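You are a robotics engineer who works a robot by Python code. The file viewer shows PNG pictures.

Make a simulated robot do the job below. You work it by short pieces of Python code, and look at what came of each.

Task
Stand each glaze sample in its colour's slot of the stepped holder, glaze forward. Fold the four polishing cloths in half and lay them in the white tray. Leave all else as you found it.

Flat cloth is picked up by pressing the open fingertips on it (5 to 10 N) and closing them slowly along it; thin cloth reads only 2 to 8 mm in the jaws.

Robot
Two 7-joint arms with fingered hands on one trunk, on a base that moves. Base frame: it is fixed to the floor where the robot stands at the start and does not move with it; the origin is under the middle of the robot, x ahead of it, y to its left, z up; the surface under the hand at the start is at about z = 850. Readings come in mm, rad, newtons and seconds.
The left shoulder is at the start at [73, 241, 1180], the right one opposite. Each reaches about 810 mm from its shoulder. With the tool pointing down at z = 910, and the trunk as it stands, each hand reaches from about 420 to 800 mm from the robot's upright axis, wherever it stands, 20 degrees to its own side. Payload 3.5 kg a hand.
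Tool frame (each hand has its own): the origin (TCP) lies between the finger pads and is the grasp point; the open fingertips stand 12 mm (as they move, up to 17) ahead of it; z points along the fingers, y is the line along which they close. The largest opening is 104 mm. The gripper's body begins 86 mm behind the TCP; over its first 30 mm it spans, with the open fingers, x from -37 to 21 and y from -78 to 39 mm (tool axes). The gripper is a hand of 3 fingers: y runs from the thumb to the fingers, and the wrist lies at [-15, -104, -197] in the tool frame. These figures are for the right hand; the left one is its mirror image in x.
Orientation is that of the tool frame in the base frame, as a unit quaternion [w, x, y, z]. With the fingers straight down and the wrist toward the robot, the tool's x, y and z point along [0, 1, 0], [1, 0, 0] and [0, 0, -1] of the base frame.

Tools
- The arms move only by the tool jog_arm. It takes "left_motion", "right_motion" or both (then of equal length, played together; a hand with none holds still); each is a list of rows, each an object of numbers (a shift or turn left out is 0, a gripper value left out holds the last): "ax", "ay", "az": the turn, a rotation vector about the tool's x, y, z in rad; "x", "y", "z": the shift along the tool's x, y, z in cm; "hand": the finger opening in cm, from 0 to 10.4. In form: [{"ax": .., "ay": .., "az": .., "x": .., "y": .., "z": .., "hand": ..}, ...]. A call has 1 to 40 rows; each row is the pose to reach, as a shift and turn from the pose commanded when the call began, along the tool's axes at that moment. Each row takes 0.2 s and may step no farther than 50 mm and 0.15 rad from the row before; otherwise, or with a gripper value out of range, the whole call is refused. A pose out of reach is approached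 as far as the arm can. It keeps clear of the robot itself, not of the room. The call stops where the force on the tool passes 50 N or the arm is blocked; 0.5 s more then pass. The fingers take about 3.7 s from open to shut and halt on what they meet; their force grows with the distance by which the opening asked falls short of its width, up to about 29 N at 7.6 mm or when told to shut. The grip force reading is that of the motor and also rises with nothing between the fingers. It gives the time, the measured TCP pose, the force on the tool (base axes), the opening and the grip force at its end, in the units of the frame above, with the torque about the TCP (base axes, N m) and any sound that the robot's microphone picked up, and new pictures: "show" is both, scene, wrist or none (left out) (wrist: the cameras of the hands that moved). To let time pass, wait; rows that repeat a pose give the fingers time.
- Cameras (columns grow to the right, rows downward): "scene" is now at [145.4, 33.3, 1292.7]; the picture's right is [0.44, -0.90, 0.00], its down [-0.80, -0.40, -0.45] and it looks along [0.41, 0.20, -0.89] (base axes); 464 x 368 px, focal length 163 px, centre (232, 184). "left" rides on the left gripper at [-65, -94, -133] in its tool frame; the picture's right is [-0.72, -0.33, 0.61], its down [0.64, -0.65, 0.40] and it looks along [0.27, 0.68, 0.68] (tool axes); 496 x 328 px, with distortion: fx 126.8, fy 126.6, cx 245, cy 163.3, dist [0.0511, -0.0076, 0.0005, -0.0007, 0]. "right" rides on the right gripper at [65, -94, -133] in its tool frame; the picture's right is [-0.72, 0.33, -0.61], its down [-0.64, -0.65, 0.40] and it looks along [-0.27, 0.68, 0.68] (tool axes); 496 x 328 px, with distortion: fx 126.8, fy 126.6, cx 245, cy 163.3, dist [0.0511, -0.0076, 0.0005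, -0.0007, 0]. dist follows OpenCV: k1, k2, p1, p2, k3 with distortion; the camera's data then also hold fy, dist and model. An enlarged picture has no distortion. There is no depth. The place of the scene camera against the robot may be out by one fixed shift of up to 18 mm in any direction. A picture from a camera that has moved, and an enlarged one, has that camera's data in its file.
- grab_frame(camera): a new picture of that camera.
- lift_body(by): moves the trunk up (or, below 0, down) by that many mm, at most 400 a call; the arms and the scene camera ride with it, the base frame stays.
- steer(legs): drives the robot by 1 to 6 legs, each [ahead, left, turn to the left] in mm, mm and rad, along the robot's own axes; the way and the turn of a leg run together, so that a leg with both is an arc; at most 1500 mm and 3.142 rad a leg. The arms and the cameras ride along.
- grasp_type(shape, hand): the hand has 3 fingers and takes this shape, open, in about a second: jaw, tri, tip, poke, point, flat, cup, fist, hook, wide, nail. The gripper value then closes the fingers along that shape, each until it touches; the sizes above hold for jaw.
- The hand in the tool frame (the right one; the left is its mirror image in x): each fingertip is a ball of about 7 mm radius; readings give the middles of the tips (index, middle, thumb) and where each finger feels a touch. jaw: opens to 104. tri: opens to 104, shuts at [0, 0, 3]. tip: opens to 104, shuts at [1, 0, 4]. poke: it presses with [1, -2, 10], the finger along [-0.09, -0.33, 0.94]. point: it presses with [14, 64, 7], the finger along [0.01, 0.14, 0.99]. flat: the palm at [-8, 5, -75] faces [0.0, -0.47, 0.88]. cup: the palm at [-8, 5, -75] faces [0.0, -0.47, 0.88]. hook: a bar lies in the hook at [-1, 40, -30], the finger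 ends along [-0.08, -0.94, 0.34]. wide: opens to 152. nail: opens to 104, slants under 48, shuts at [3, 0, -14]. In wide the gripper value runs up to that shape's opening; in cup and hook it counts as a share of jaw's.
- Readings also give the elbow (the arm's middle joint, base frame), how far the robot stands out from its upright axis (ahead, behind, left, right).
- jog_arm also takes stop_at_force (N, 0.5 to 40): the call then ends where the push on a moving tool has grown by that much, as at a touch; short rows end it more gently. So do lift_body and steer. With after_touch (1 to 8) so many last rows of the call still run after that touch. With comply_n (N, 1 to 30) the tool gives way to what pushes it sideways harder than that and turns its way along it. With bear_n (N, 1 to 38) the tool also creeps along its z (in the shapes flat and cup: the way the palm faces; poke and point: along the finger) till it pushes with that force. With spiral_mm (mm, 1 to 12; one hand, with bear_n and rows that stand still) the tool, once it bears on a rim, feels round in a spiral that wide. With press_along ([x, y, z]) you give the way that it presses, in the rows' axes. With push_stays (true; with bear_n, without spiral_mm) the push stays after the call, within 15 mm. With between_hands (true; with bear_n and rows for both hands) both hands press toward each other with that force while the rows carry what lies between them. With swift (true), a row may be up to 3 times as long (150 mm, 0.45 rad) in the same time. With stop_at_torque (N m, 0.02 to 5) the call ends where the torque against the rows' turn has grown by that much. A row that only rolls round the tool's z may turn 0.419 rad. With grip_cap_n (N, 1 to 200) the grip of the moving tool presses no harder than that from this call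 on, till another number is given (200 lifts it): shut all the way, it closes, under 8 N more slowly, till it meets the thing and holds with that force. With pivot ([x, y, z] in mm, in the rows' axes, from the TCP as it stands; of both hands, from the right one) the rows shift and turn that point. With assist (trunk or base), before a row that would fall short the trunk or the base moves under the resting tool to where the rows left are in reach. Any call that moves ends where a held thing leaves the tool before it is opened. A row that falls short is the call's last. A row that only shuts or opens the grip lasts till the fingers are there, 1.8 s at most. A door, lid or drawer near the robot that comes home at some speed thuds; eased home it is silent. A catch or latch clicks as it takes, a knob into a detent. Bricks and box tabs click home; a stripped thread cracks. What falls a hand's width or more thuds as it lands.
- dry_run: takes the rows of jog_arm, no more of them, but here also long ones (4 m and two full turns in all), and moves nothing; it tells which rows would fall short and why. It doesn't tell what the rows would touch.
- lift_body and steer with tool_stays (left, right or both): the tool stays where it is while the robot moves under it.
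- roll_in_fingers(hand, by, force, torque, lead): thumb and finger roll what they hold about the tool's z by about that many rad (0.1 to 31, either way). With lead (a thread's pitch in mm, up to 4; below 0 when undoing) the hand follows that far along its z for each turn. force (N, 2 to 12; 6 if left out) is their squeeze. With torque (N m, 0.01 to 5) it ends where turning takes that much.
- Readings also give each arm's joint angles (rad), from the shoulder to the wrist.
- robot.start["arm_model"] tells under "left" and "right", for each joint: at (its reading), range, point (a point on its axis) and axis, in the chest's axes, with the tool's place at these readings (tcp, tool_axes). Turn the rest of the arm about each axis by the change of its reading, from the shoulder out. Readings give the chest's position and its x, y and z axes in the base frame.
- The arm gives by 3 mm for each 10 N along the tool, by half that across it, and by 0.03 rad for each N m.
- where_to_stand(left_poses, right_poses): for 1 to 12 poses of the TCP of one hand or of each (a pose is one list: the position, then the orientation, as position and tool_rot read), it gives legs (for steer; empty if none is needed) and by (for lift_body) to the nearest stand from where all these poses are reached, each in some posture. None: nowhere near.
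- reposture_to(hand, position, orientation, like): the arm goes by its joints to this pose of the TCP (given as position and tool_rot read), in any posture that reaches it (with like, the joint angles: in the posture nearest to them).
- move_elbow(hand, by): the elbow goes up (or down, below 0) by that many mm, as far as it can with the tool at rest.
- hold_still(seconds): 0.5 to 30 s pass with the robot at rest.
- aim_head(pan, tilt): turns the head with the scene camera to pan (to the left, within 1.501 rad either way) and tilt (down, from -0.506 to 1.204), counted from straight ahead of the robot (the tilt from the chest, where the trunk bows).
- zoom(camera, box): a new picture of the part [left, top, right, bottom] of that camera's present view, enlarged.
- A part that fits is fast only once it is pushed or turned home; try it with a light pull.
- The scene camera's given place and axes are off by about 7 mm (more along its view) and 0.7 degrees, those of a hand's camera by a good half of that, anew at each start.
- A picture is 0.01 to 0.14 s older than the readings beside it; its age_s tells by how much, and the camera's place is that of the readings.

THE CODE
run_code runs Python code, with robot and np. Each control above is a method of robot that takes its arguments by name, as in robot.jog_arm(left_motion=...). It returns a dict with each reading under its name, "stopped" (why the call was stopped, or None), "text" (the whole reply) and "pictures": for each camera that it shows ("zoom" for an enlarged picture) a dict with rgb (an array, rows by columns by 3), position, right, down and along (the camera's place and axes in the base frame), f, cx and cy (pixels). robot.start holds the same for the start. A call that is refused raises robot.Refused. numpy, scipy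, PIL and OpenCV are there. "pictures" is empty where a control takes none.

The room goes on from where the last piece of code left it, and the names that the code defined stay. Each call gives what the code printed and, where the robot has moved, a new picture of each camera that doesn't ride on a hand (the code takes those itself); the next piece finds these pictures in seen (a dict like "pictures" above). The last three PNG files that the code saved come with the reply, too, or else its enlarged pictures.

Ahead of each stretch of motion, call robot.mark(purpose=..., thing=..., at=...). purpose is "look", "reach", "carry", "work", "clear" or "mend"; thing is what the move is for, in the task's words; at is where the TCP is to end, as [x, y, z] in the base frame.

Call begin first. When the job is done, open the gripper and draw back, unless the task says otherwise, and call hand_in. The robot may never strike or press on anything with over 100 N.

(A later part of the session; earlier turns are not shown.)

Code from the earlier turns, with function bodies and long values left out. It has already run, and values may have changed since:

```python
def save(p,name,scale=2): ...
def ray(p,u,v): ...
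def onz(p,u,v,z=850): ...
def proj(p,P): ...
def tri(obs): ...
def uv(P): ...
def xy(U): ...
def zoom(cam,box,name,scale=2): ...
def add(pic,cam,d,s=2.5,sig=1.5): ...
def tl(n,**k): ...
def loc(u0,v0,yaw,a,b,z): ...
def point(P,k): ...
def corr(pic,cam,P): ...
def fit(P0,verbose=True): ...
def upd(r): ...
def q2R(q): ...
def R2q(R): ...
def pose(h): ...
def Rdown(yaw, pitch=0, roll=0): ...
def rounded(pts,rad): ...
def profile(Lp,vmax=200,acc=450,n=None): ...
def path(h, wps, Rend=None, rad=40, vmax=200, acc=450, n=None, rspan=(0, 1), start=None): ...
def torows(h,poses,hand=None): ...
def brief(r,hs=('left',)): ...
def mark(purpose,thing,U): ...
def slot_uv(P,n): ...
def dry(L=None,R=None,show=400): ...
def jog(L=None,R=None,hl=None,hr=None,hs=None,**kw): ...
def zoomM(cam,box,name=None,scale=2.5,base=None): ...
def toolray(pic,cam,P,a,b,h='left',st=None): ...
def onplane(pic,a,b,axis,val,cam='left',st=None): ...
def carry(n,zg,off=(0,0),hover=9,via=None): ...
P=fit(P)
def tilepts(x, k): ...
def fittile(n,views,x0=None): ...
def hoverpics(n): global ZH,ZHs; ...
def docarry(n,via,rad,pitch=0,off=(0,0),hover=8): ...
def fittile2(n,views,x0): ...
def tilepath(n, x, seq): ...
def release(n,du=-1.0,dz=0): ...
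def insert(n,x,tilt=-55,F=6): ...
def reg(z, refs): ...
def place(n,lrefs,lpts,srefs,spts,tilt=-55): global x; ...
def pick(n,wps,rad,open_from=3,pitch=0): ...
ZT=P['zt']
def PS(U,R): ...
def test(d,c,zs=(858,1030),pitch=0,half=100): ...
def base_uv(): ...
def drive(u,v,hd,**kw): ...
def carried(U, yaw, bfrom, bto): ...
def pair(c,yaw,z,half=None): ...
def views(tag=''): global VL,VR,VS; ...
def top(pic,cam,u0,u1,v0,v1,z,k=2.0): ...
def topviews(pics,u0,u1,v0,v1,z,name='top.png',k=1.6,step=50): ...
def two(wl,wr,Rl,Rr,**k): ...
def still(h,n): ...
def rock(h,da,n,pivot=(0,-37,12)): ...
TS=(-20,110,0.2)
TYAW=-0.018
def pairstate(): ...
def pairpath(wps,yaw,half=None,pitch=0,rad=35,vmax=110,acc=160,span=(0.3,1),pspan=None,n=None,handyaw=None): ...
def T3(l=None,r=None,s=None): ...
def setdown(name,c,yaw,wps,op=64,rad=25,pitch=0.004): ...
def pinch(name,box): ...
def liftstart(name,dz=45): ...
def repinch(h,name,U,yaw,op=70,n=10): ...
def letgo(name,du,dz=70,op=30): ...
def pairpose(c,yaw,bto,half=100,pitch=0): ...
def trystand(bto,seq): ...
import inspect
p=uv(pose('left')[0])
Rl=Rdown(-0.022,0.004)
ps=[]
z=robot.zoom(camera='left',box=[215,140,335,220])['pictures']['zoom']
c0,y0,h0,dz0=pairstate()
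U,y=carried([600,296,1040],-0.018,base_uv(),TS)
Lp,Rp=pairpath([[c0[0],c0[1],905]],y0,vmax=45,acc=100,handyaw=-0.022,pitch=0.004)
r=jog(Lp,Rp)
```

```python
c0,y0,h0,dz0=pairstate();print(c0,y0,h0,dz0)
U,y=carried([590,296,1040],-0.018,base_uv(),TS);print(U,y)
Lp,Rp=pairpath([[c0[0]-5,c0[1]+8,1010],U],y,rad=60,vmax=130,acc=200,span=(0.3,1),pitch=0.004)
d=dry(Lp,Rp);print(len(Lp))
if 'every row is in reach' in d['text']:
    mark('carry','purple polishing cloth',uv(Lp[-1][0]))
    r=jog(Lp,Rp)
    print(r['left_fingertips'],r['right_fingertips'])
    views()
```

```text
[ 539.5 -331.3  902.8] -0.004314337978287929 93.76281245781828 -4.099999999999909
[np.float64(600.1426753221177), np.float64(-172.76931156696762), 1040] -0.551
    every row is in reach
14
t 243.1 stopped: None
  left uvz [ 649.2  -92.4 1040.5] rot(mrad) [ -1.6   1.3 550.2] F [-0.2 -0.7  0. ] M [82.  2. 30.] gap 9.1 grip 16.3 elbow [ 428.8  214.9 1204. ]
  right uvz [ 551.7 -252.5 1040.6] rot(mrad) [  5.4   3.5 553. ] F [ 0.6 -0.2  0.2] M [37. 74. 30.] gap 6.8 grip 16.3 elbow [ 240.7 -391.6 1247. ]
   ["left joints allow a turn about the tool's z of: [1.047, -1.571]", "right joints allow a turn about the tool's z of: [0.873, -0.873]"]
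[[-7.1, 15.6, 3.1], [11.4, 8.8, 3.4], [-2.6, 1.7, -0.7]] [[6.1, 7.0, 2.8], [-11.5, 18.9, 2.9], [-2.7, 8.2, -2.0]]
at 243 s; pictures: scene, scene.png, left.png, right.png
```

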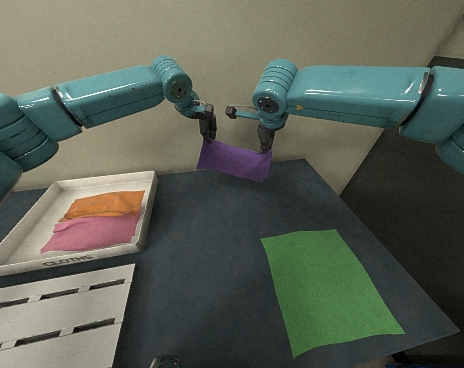

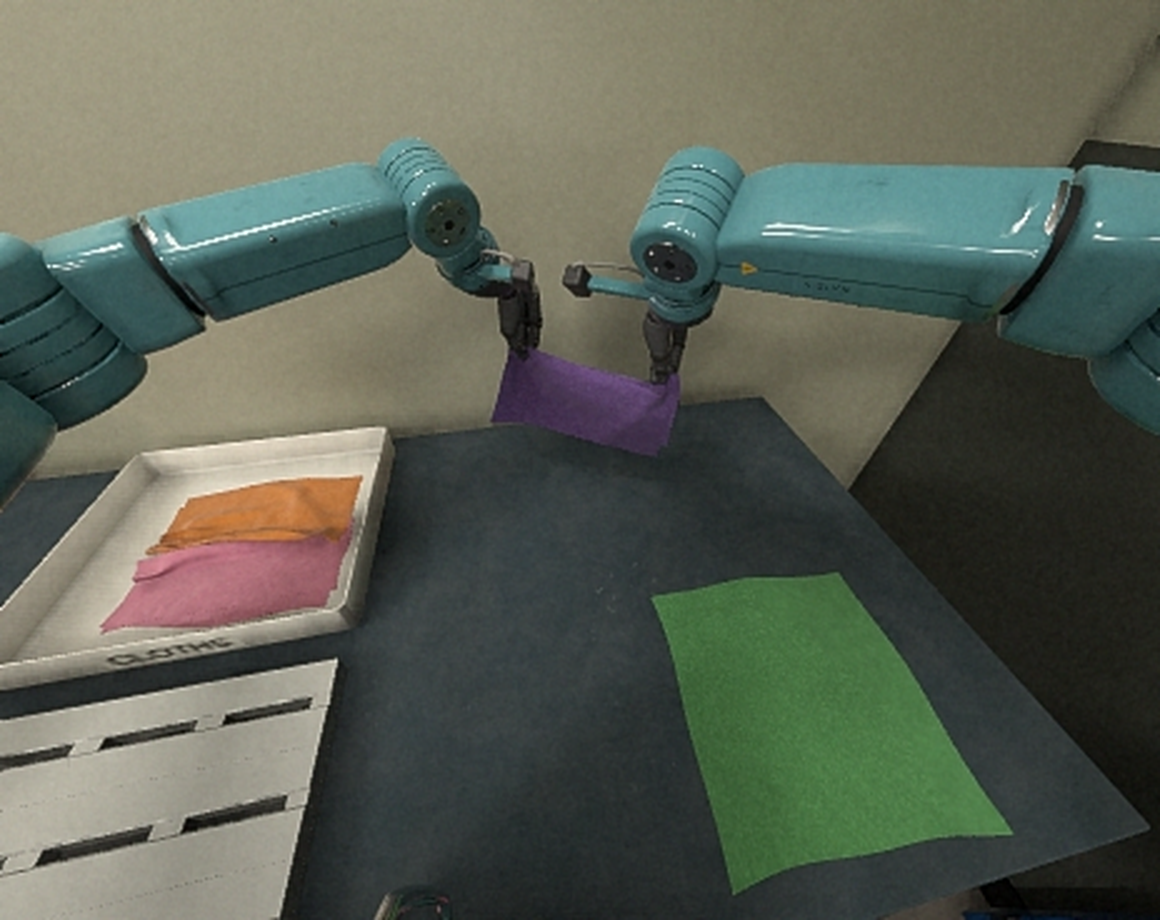

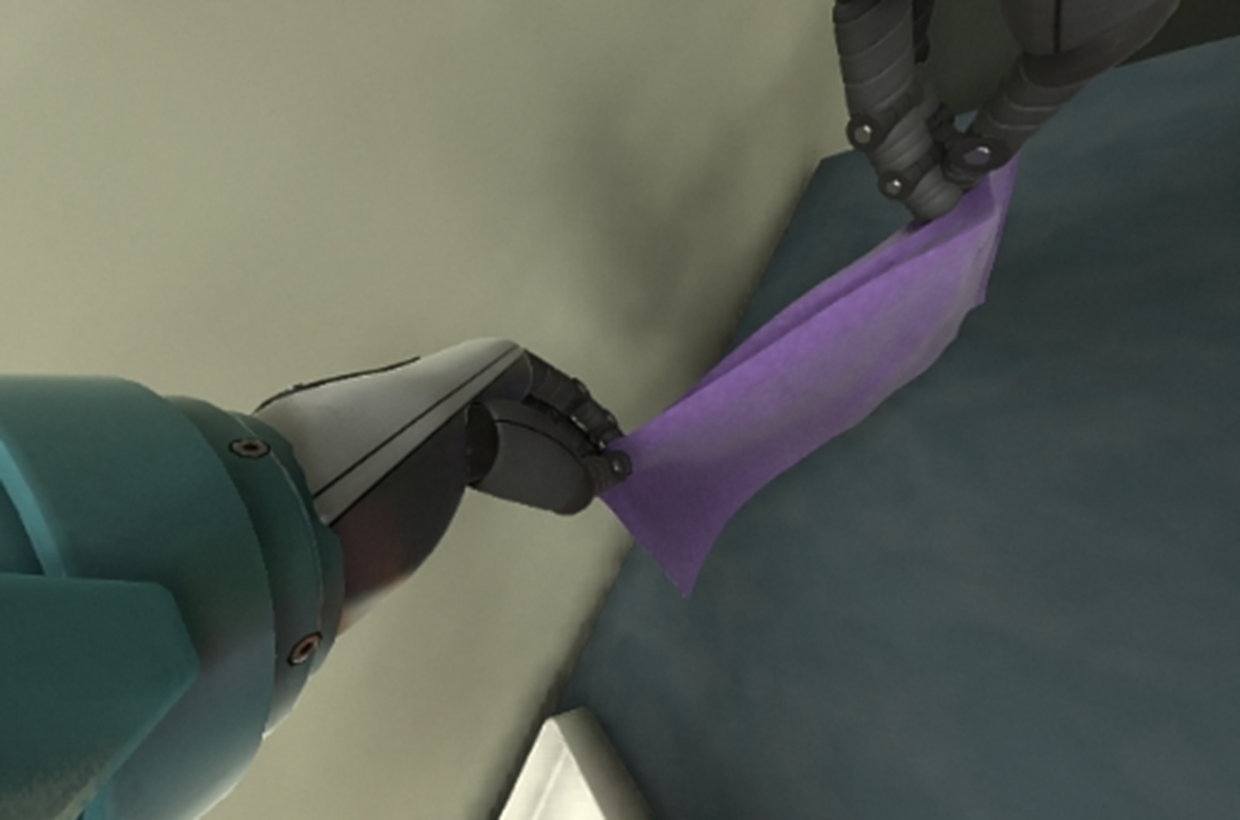

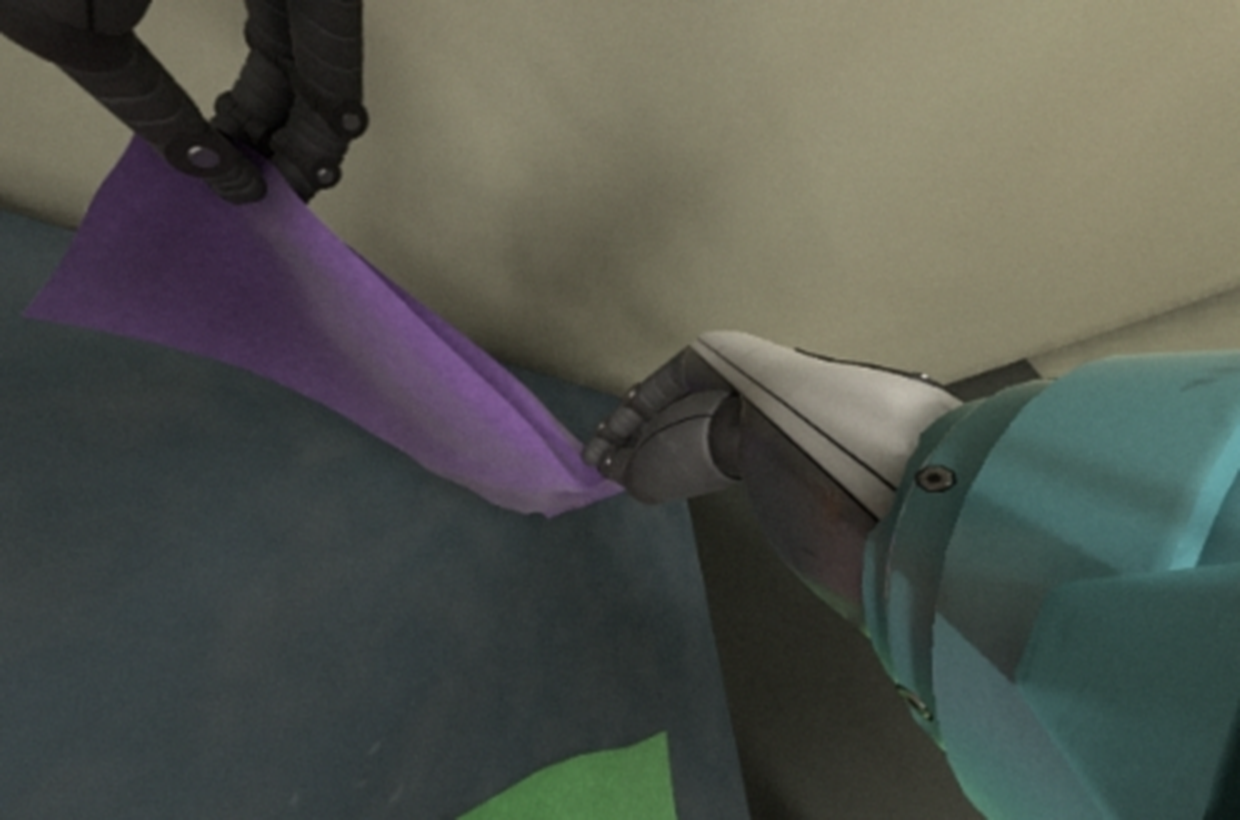

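```python
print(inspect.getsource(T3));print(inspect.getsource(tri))
cl,cr,cs=corr(VL,'left'),corr(VR,'right'),corr(VS,'scene')
z=zoomM('scene',[185,125,285,195],'z1.png',3,base=VS)
print(T3((688/2.5,597/2.5),(22/2.5,316/2.5),(492/2.5,420/2.5)))
print(T3((985/2.5,302/2.5),(549/2.5,516/2.5),(657/2.5,456/2.5)))
```

```text
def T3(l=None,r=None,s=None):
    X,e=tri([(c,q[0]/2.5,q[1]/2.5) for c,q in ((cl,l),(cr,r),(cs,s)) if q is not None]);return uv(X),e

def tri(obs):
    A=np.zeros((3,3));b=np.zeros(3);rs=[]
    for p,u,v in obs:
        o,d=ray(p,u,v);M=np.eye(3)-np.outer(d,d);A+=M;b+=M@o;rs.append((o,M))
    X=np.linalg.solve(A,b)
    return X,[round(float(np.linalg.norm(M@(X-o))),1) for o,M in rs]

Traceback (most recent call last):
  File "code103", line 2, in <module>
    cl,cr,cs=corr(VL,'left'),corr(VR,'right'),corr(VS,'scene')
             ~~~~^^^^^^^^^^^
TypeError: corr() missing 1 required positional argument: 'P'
at 243 s; pictures: none, as the robot has not moved
```

```python
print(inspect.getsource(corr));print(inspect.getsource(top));print(type(P),P if not callable(P) else '')
cl,cr,cs=corr(VL,'left',P),corr(VR,'right',P),corr(VS,'scene',P)
z=zoomM('scene',[185,125,285,195],'z1.png',3,base=VS)
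print(T3((688,597),(22,316),(492,420)))
print(T3((985,302),(549,516),(657,456)))
```

```text
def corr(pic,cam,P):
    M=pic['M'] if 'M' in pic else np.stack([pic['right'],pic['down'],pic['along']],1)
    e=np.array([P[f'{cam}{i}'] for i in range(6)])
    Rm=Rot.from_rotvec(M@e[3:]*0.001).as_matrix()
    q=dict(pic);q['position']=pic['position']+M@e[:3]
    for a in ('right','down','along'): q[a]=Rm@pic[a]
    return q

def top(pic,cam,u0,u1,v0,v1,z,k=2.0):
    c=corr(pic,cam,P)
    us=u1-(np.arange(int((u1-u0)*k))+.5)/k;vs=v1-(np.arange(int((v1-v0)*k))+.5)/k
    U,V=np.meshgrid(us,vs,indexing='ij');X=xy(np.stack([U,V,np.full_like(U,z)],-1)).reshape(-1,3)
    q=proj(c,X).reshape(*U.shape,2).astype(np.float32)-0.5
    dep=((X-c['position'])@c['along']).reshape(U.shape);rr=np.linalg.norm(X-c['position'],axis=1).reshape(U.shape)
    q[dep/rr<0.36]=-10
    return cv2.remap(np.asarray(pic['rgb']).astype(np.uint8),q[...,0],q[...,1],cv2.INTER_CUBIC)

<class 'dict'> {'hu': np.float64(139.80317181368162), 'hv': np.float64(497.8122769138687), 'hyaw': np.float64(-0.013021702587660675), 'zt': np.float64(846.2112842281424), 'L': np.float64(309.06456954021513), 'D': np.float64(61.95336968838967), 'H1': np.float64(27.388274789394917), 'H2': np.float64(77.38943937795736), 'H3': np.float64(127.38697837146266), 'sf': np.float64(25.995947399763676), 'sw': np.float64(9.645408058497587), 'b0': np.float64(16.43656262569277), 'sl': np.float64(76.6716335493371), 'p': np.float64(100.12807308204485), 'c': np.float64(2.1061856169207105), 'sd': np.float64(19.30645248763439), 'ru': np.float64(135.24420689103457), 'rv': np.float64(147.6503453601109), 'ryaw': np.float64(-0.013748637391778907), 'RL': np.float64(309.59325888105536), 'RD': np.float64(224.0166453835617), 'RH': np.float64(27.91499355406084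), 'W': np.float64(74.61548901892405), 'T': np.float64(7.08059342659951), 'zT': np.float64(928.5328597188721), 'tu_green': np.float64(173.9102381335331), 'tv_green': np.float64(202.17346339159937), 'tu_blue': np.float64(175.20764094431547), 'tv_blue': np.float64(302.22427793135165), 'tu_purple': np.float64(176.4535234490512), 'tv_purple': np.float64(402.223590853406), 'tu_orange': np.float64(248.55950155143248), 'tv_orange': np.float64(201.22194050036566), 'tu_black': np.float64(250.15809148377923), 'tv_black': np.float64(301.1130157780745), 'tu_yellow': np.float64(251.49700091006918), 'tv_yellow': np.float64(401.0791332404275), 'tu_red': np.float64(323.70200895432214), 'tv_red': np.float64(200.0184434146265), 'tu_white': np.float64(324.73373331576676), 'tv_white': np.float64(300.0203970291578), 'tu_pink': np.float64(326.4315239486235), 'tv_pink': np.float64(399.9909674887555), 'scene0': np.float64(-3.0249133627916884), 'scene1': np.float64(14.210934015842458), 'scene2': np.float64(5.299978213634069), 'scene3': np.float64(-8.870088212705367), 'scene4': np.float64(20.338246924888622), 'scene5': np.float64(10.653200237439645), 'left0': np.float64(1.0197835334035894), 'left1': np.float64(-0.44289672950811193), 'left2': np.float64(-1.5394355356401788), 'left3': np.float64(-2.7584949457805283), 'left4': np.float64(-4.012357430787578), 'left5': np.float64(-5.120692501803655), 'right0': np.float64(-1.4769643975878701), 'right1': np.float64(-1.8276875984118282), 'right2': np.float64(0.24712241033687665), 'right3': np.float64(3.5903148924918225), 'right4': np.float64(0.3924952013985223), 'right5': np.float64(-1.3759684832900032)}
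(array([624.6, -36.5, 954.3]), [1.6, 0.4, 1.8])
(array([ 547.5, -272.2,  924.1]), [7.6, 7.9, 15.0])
at 243 s; pictures: z1.png
```

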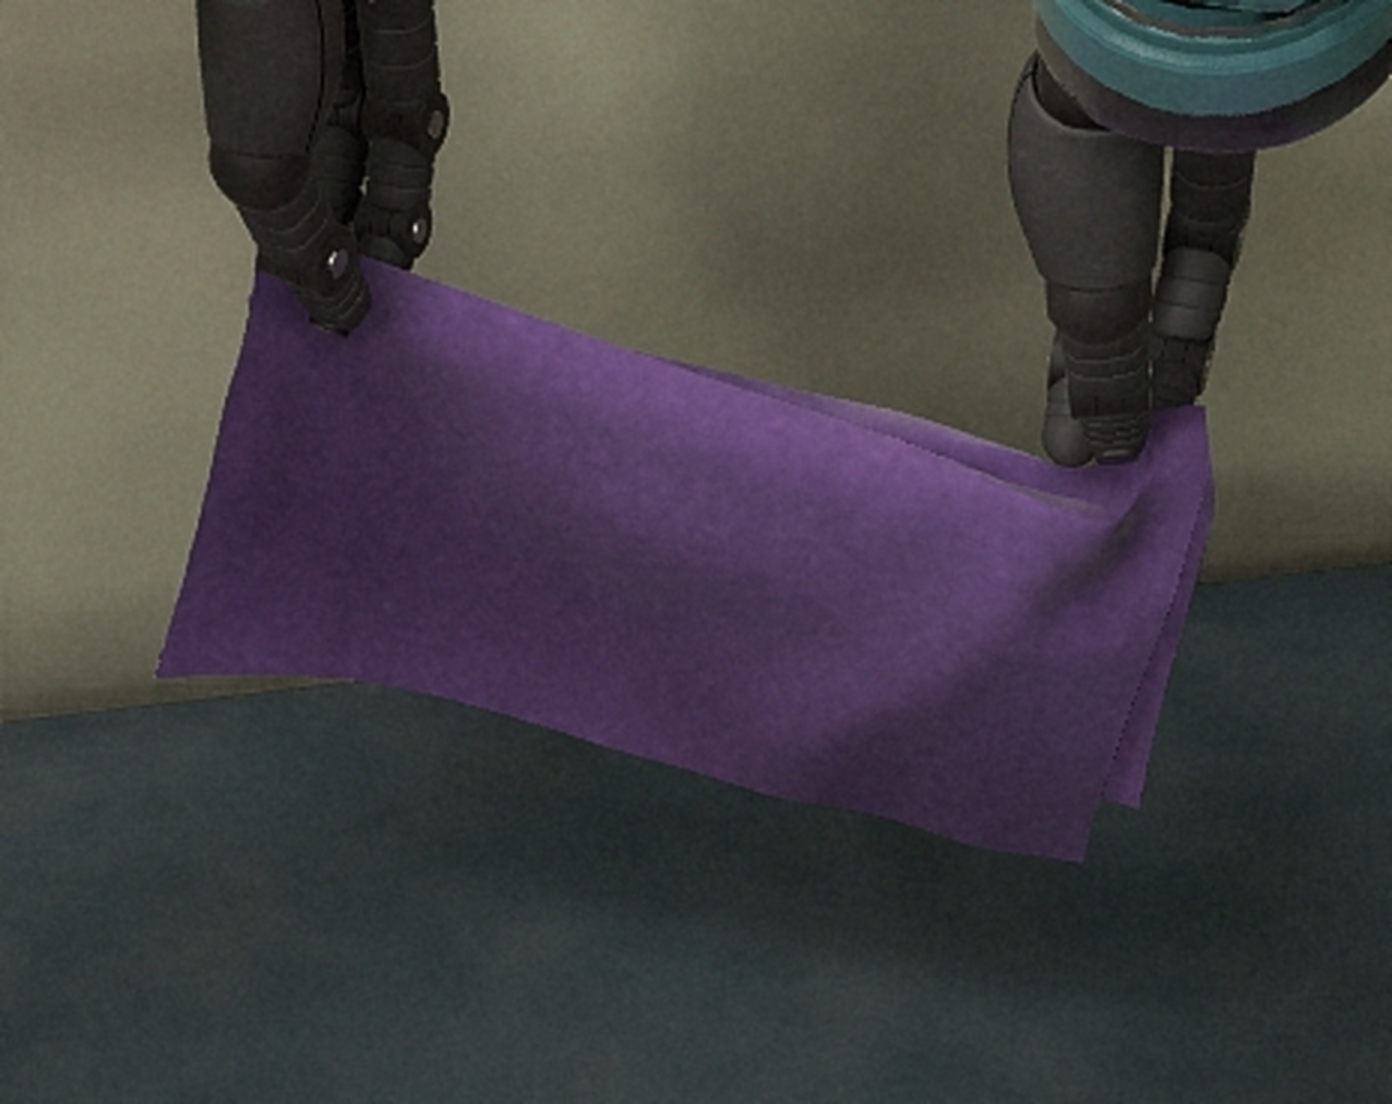

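```python
mark('carry','purple polishing cloth',[600,390,1040])
r=drive(-8,112,0.2)
print(pairstate())
views();cl,cr,cs=corr(VL,'left',P),corr(VR,'right',P),corr(VS,'scene',P)
```

```text
t 245.4 stopped: None
  left uvz [ 606.2  387.9 1040.8] rot(mrad) [-0.3  2.8 19.4] F [-0.1 -0.3 -0.2] M [-24. -15. -10.] gap 9.1 grip 15.5 elbow [ 260.   543.1 1205. ]
  right uvz [ 603.2  200.5 1040.4] rot(mrad) [ 5.3  3.4 19.4] F [0.3 0.9 0.1] M [-105.   34.  -30.] gap 6.8 grip 16.0 elbow [ 405.2  -76.1 1247. ]
base [ -5.3 112.6] 0.195
(array([ 604.7,  294.2, 1040.6]), np.float64(-0.01571253097724798), np.float64(93.7374124882909), np.float64(0.3999999999998636))
at 246 s; pictures: scene, scene.png, left.png, right.png
```

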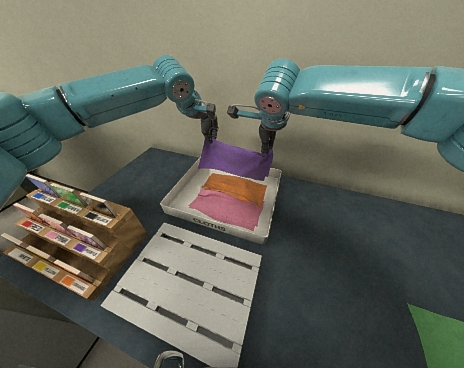

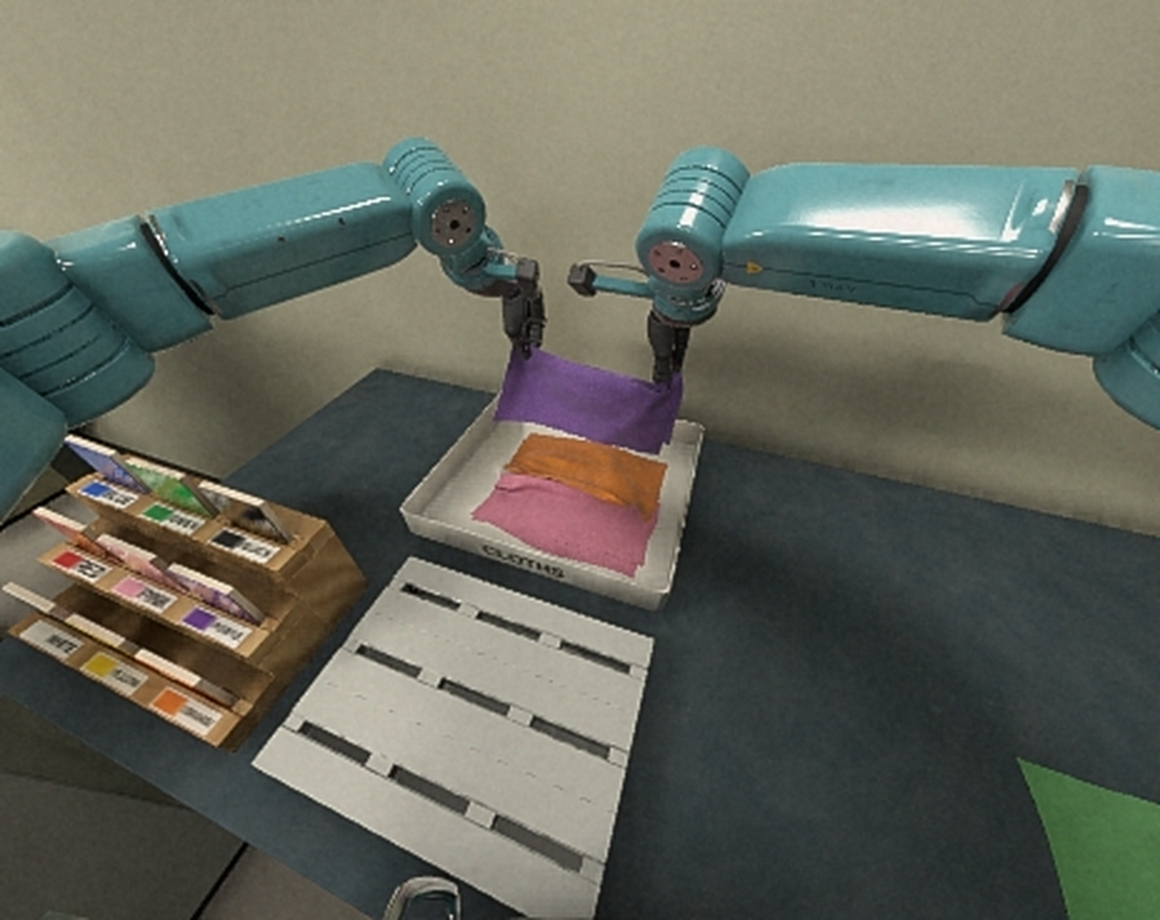

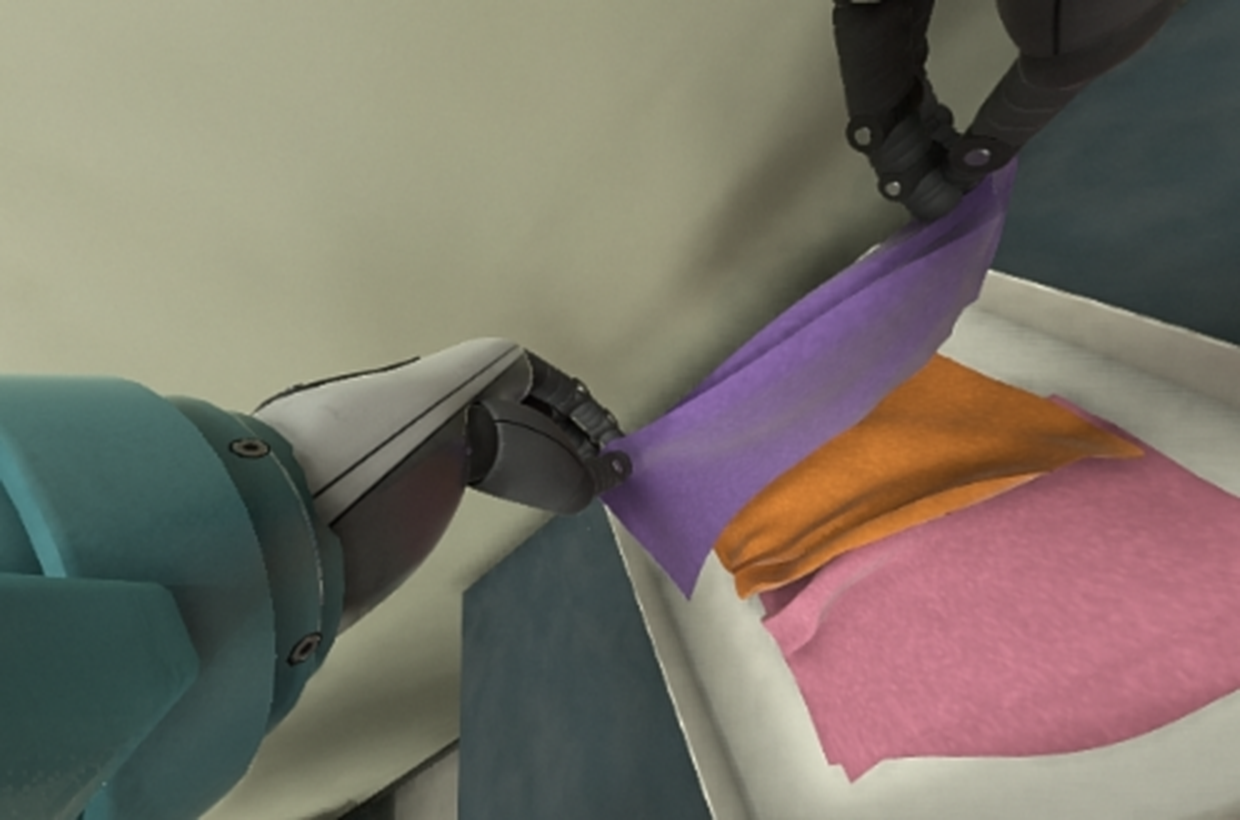

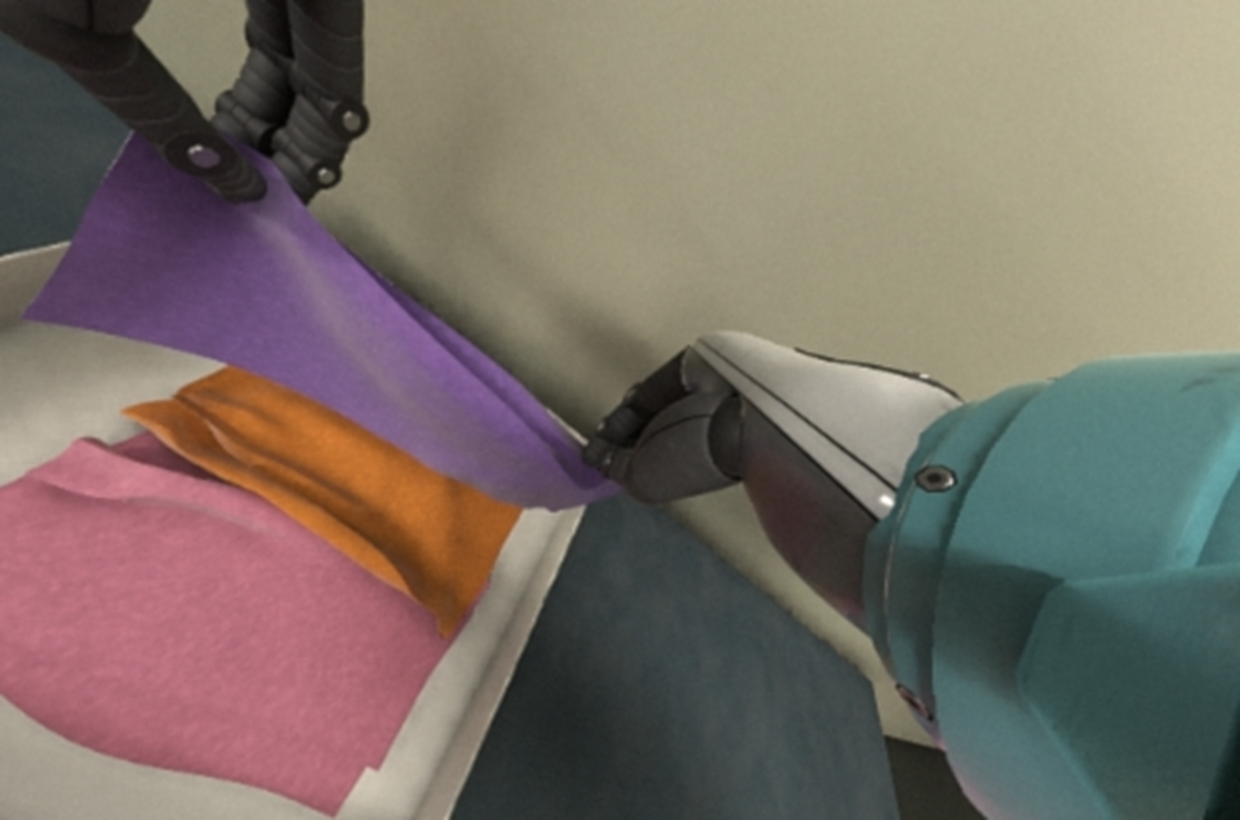

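```python
mark('carry','purple polishing cloth',[618,391,962])
r=upd(robot.move_elbow(hand='left',by=60));brief(r,('left',))
def twopaths(keys,n=None,vmax=80,acc=150,rad=30,D=187.4,yaw=TYAW):
    # keys: rows of (u,v,z centre, dz(left-right), pitchL, pitchR)
    c0,y0,h0,dz0=pairstate()
    pit=lambda h:(Rdown(yaw).inv()*pose(h)[1]).as_rotvec()[0]
    K=np.array([[*c0,dz0,pit('left'),pit('right')]]+keys,float)
    C=rounded([k[:3] for k in K],rad);d=np.r_[0,np.cumsum(np.linalg.norm(np.diff(C,axis=0),axis=1))]
    kd=np.r_[0,np.cumsum(np.linalg.norm(np.diff(K[:,:3],axis=0),axis=1))];kd/=kd[-1]
    f=profile(d[-1],vmax,acc,n);L=[];R=[]
    for fi in f:
        c=np.array([np.interp(fi*d[-1],d,C[:,i]) for i in range(3)]);dz,pl,pr=[np.interp(fi,kd,K[:,i]) for i in (3,4,5)]
        a,b=pair(c,yaw,c[2],np.sqrt(D*D-dz*dz)/2);a[2]+=dz/2;b[2]-=dz/2
        L.append((xy(a),Rdown(yaw,pl)));R.append((xy(b),Rdown(yaw,pr)))
    return L,R
Lp,Rp=twopaths([[618,299,976,-26,-0.3,-0.1]],vmax=90,acc=160)
d=dry(Lp,Rp);print(len(Lp))
if 'every row is in reach' in d['text']:
    r=jog(Lp,Rp)
    views();cl,cr,cs=corr(VL,'left',P),corr(VR,'right',P),corr(VS,'scene',P)
```

```text
t 247.4 stopped: None
  left uvz [ 606.3  389.2 1041.1] rot(mrad) [-0.3  2.8 16.6] F [-0.2 -0.7  0.1] M [51. -1. 10.] gap 9.1 grip 16.0 elbow [ 255.  535. 1261.]
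    every row is in reach
7
t 250.1 stopped: None
  left uvz [619.1 391.5 962.6] rot(mrad) [-297.6   -8.9   17. ] F [ 0.7 -0.8  1.1] M [ 78. 208.  70.] gap 9.1 grip 15.6 elbow [ 243.8  562.1 1209. ]
  right uvz [616.3 205.  989.2] rot(mrad) [-95.3  -0.7  20.7] F [-0.3  0.7  0.8] M [-86.  30. -20.] gap 6.8 grip 16.2 elbow [ 409.4  -70.9 1222. ]
   ["left joints allow a turn about the tool's z of: [0.349, -0.698]", "right joints allow a turn about the tool's z of: [1.047, -1.047]"]
at 250 s; pictures: scene, scene.png, left.png, right.png
```

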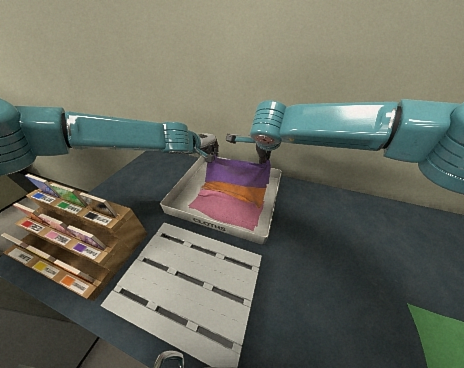

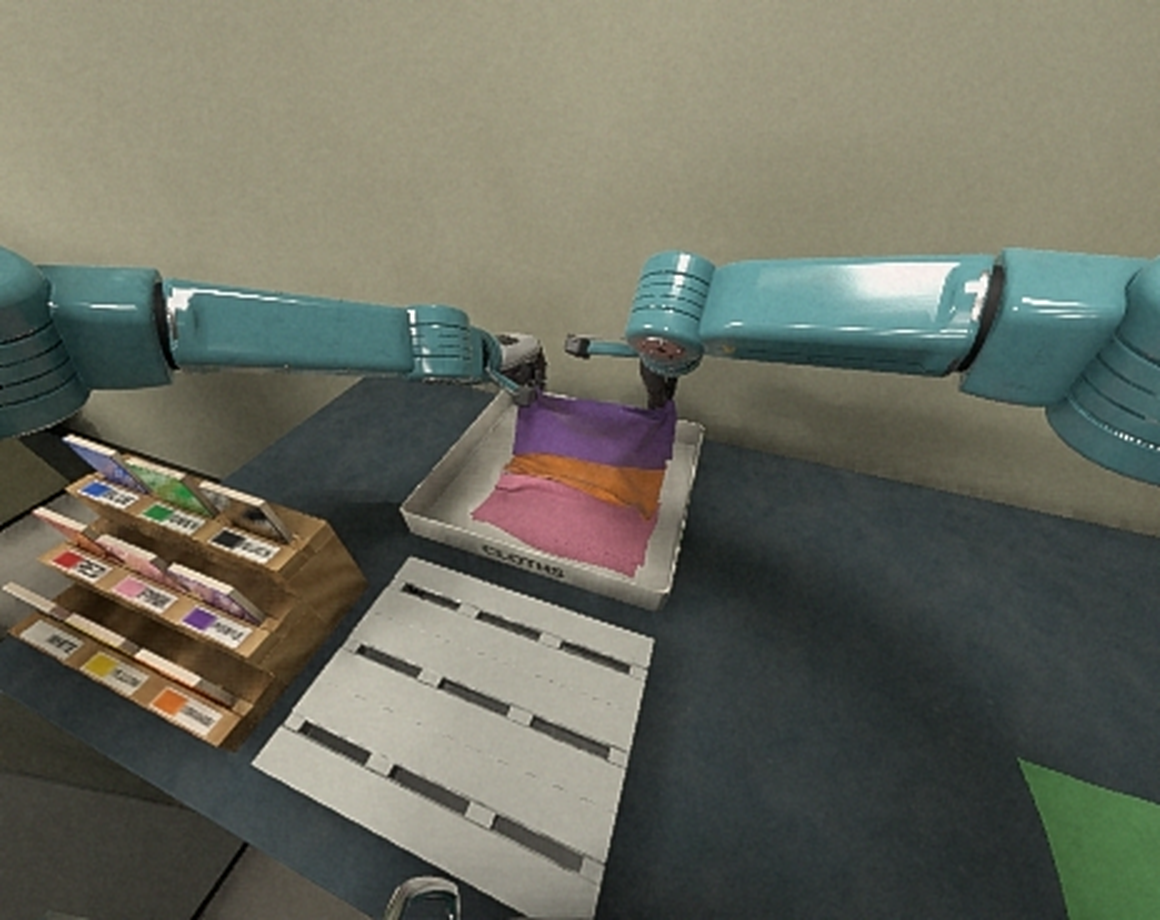

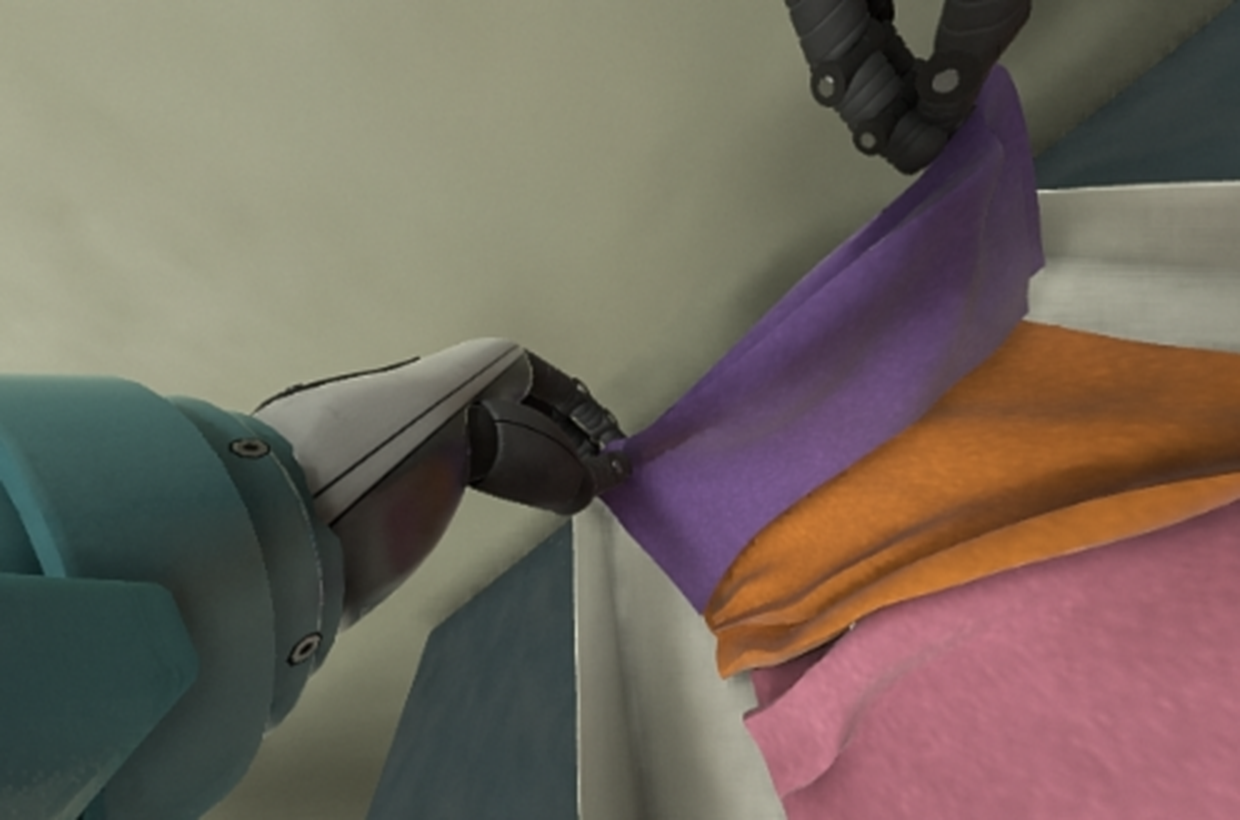

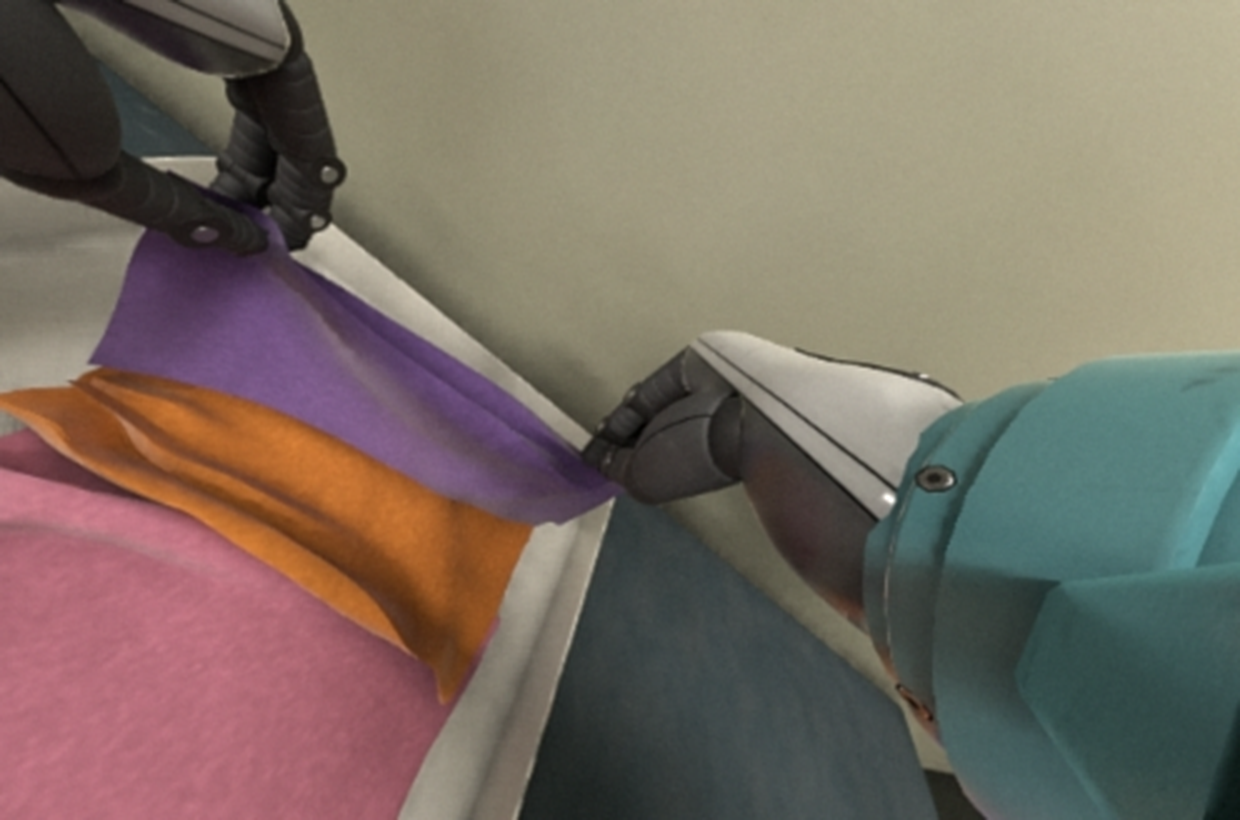

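```python
Lp,Rp=twopaths([[560,299,958,-24,-0.28,-0.1],[500,299,913,-10,-0.18,-0.1],[468,299,887,0,-0.1,-0.1]],vmax=70,acc=140)
d=dry(Lp,Rp);print(len(Lp))
if 'every row is in reach' in d['text']:
    mark('work','purple polishing cloth',uv(Lp[-1][0]))
    r=jog(Lp,Rp)
    views();topviews([(VS,'scene'),(VL,'left'),(VR,'right')],390,740,120,510,ZT+14,k=1.4)
```

```text
every row is in reach
16
t 253.8 stopped: None
  left uvz [470.1 393.6 886.8] rot(mrad) [-100.3    5.9   16.3] F [0.8 0.1 0.2] M [-46. 113. -40.] gap 9.1 grip 15.8 elbow [ 191.2  610.9 1188. ]
  right uvz [466.9 204.7 886.7] rot(mrad) [-105.7    2.5   11.9] F [0.8 1.1 0.5] M [-99. 104. -30.] gap 6.8 grip 15.7 elbow [ 410.9  -59.9 1175. ]
   ["left joints allow a turn about the tool's z of: [0.524, -2.094]", "right joints allow a turn about the tool's z of: [4.712, -1.396]"]
at 254 s; pictures: scene, left.png, right.png, top.png
```

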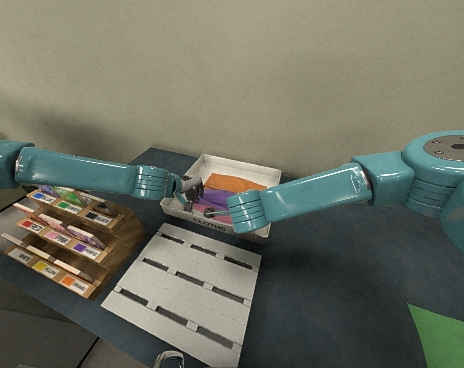

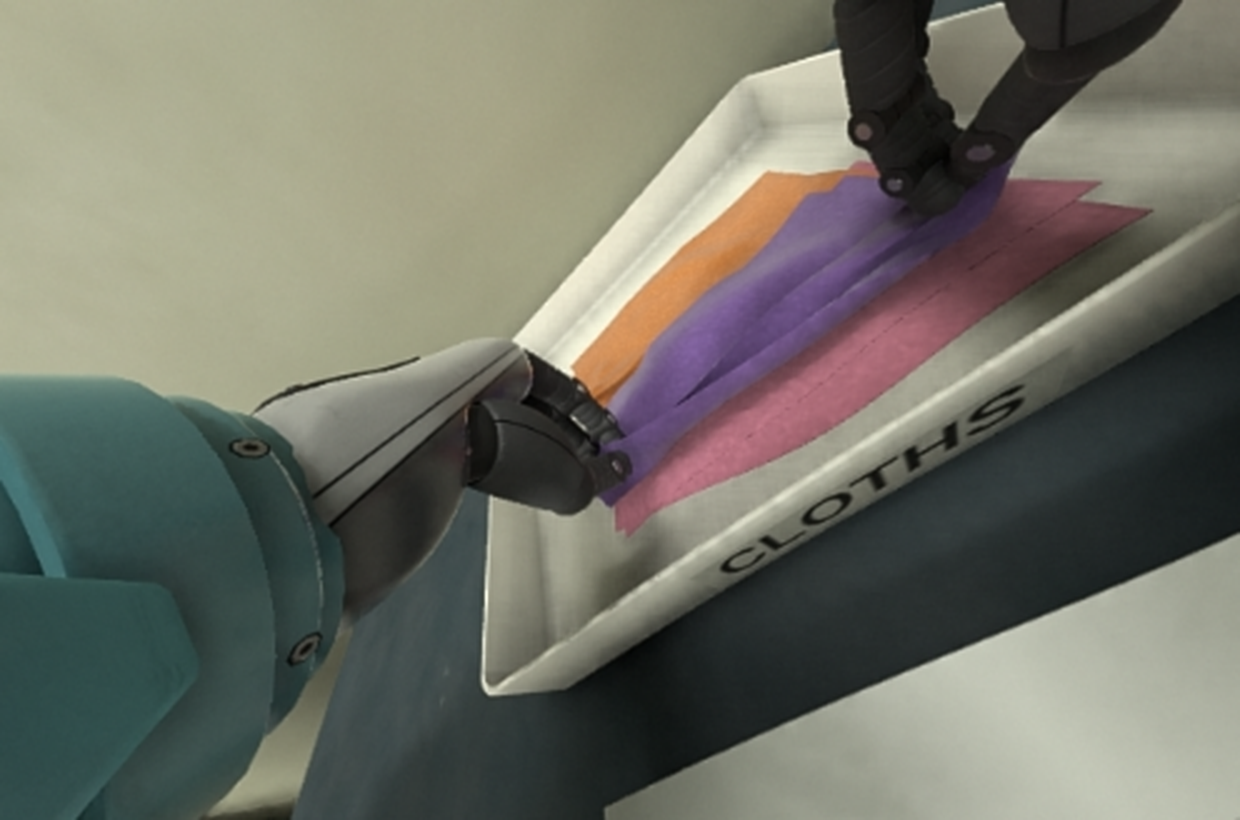

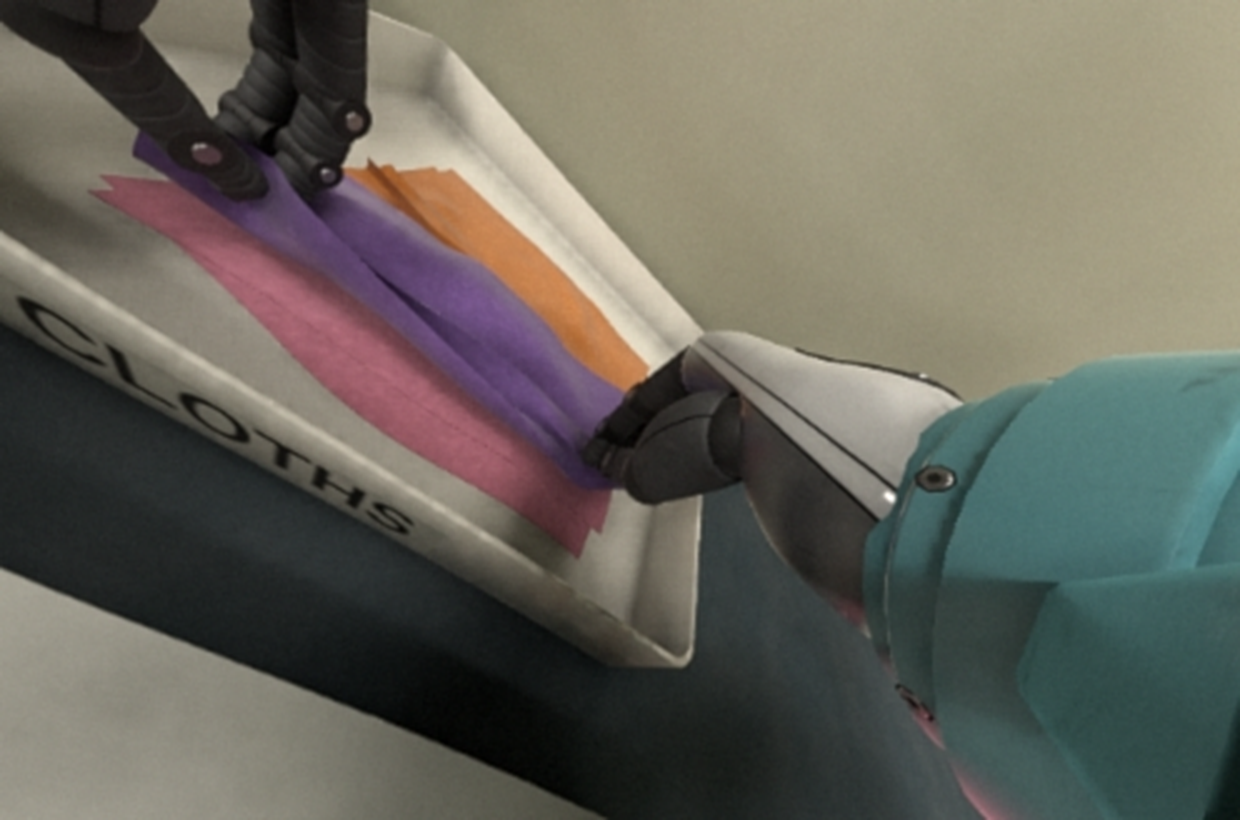

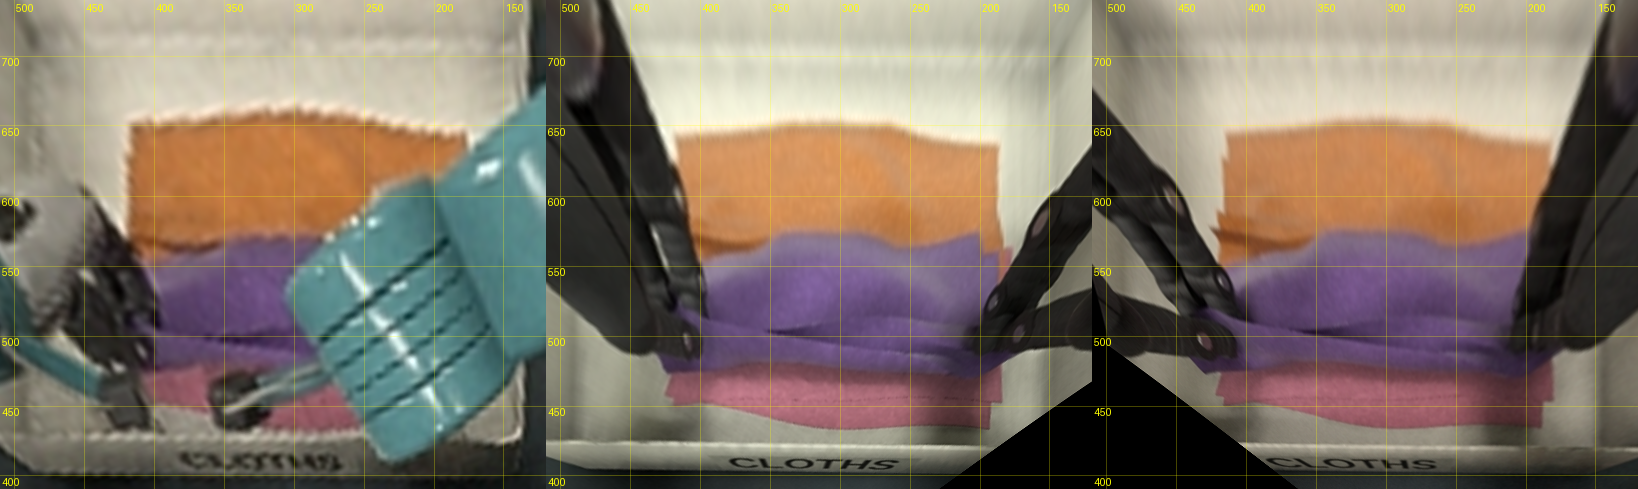

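```python
r=letgo('purple',-3,dz=75,op=30)
z=zoomM('scene',[170,160,280,240],'z1.png',2.6,base=VS)
topviews([(VS,'scene'),(VL,'left'),(VR,'right')],390,740,120,510,ZT+14,k=1.4)
save(VL,'left.png',2.5)
```

```text
t 258.3 stopped: None
  left uvz [463.6 392.8 961.8] rot(mrad) [-100.3    5.9   19.1] F [ 0.6 -0.5 -0.3] M [50. 40. 40.] gap 58.9 grip 0.1 elbow [ 173.3  618.  1229. ]
  right uvz [460.6 205.3 961.3] rot(mrad) [-105.7    2.5   11.9] F [ 0.2  0.6 -0.2] M [-65. -16. -40.] gap 58.1 grip 0.1 elbow [ 408.9  -68.7 1220. ]
   ["left joints allow a turn about the tool's z of: [0.524, -2.094]", "right joints allow a turn about the tool's z of: [4.712, -1.396]"]
at 258 s; pictures: scene, z1.png, top.png, left.png
```

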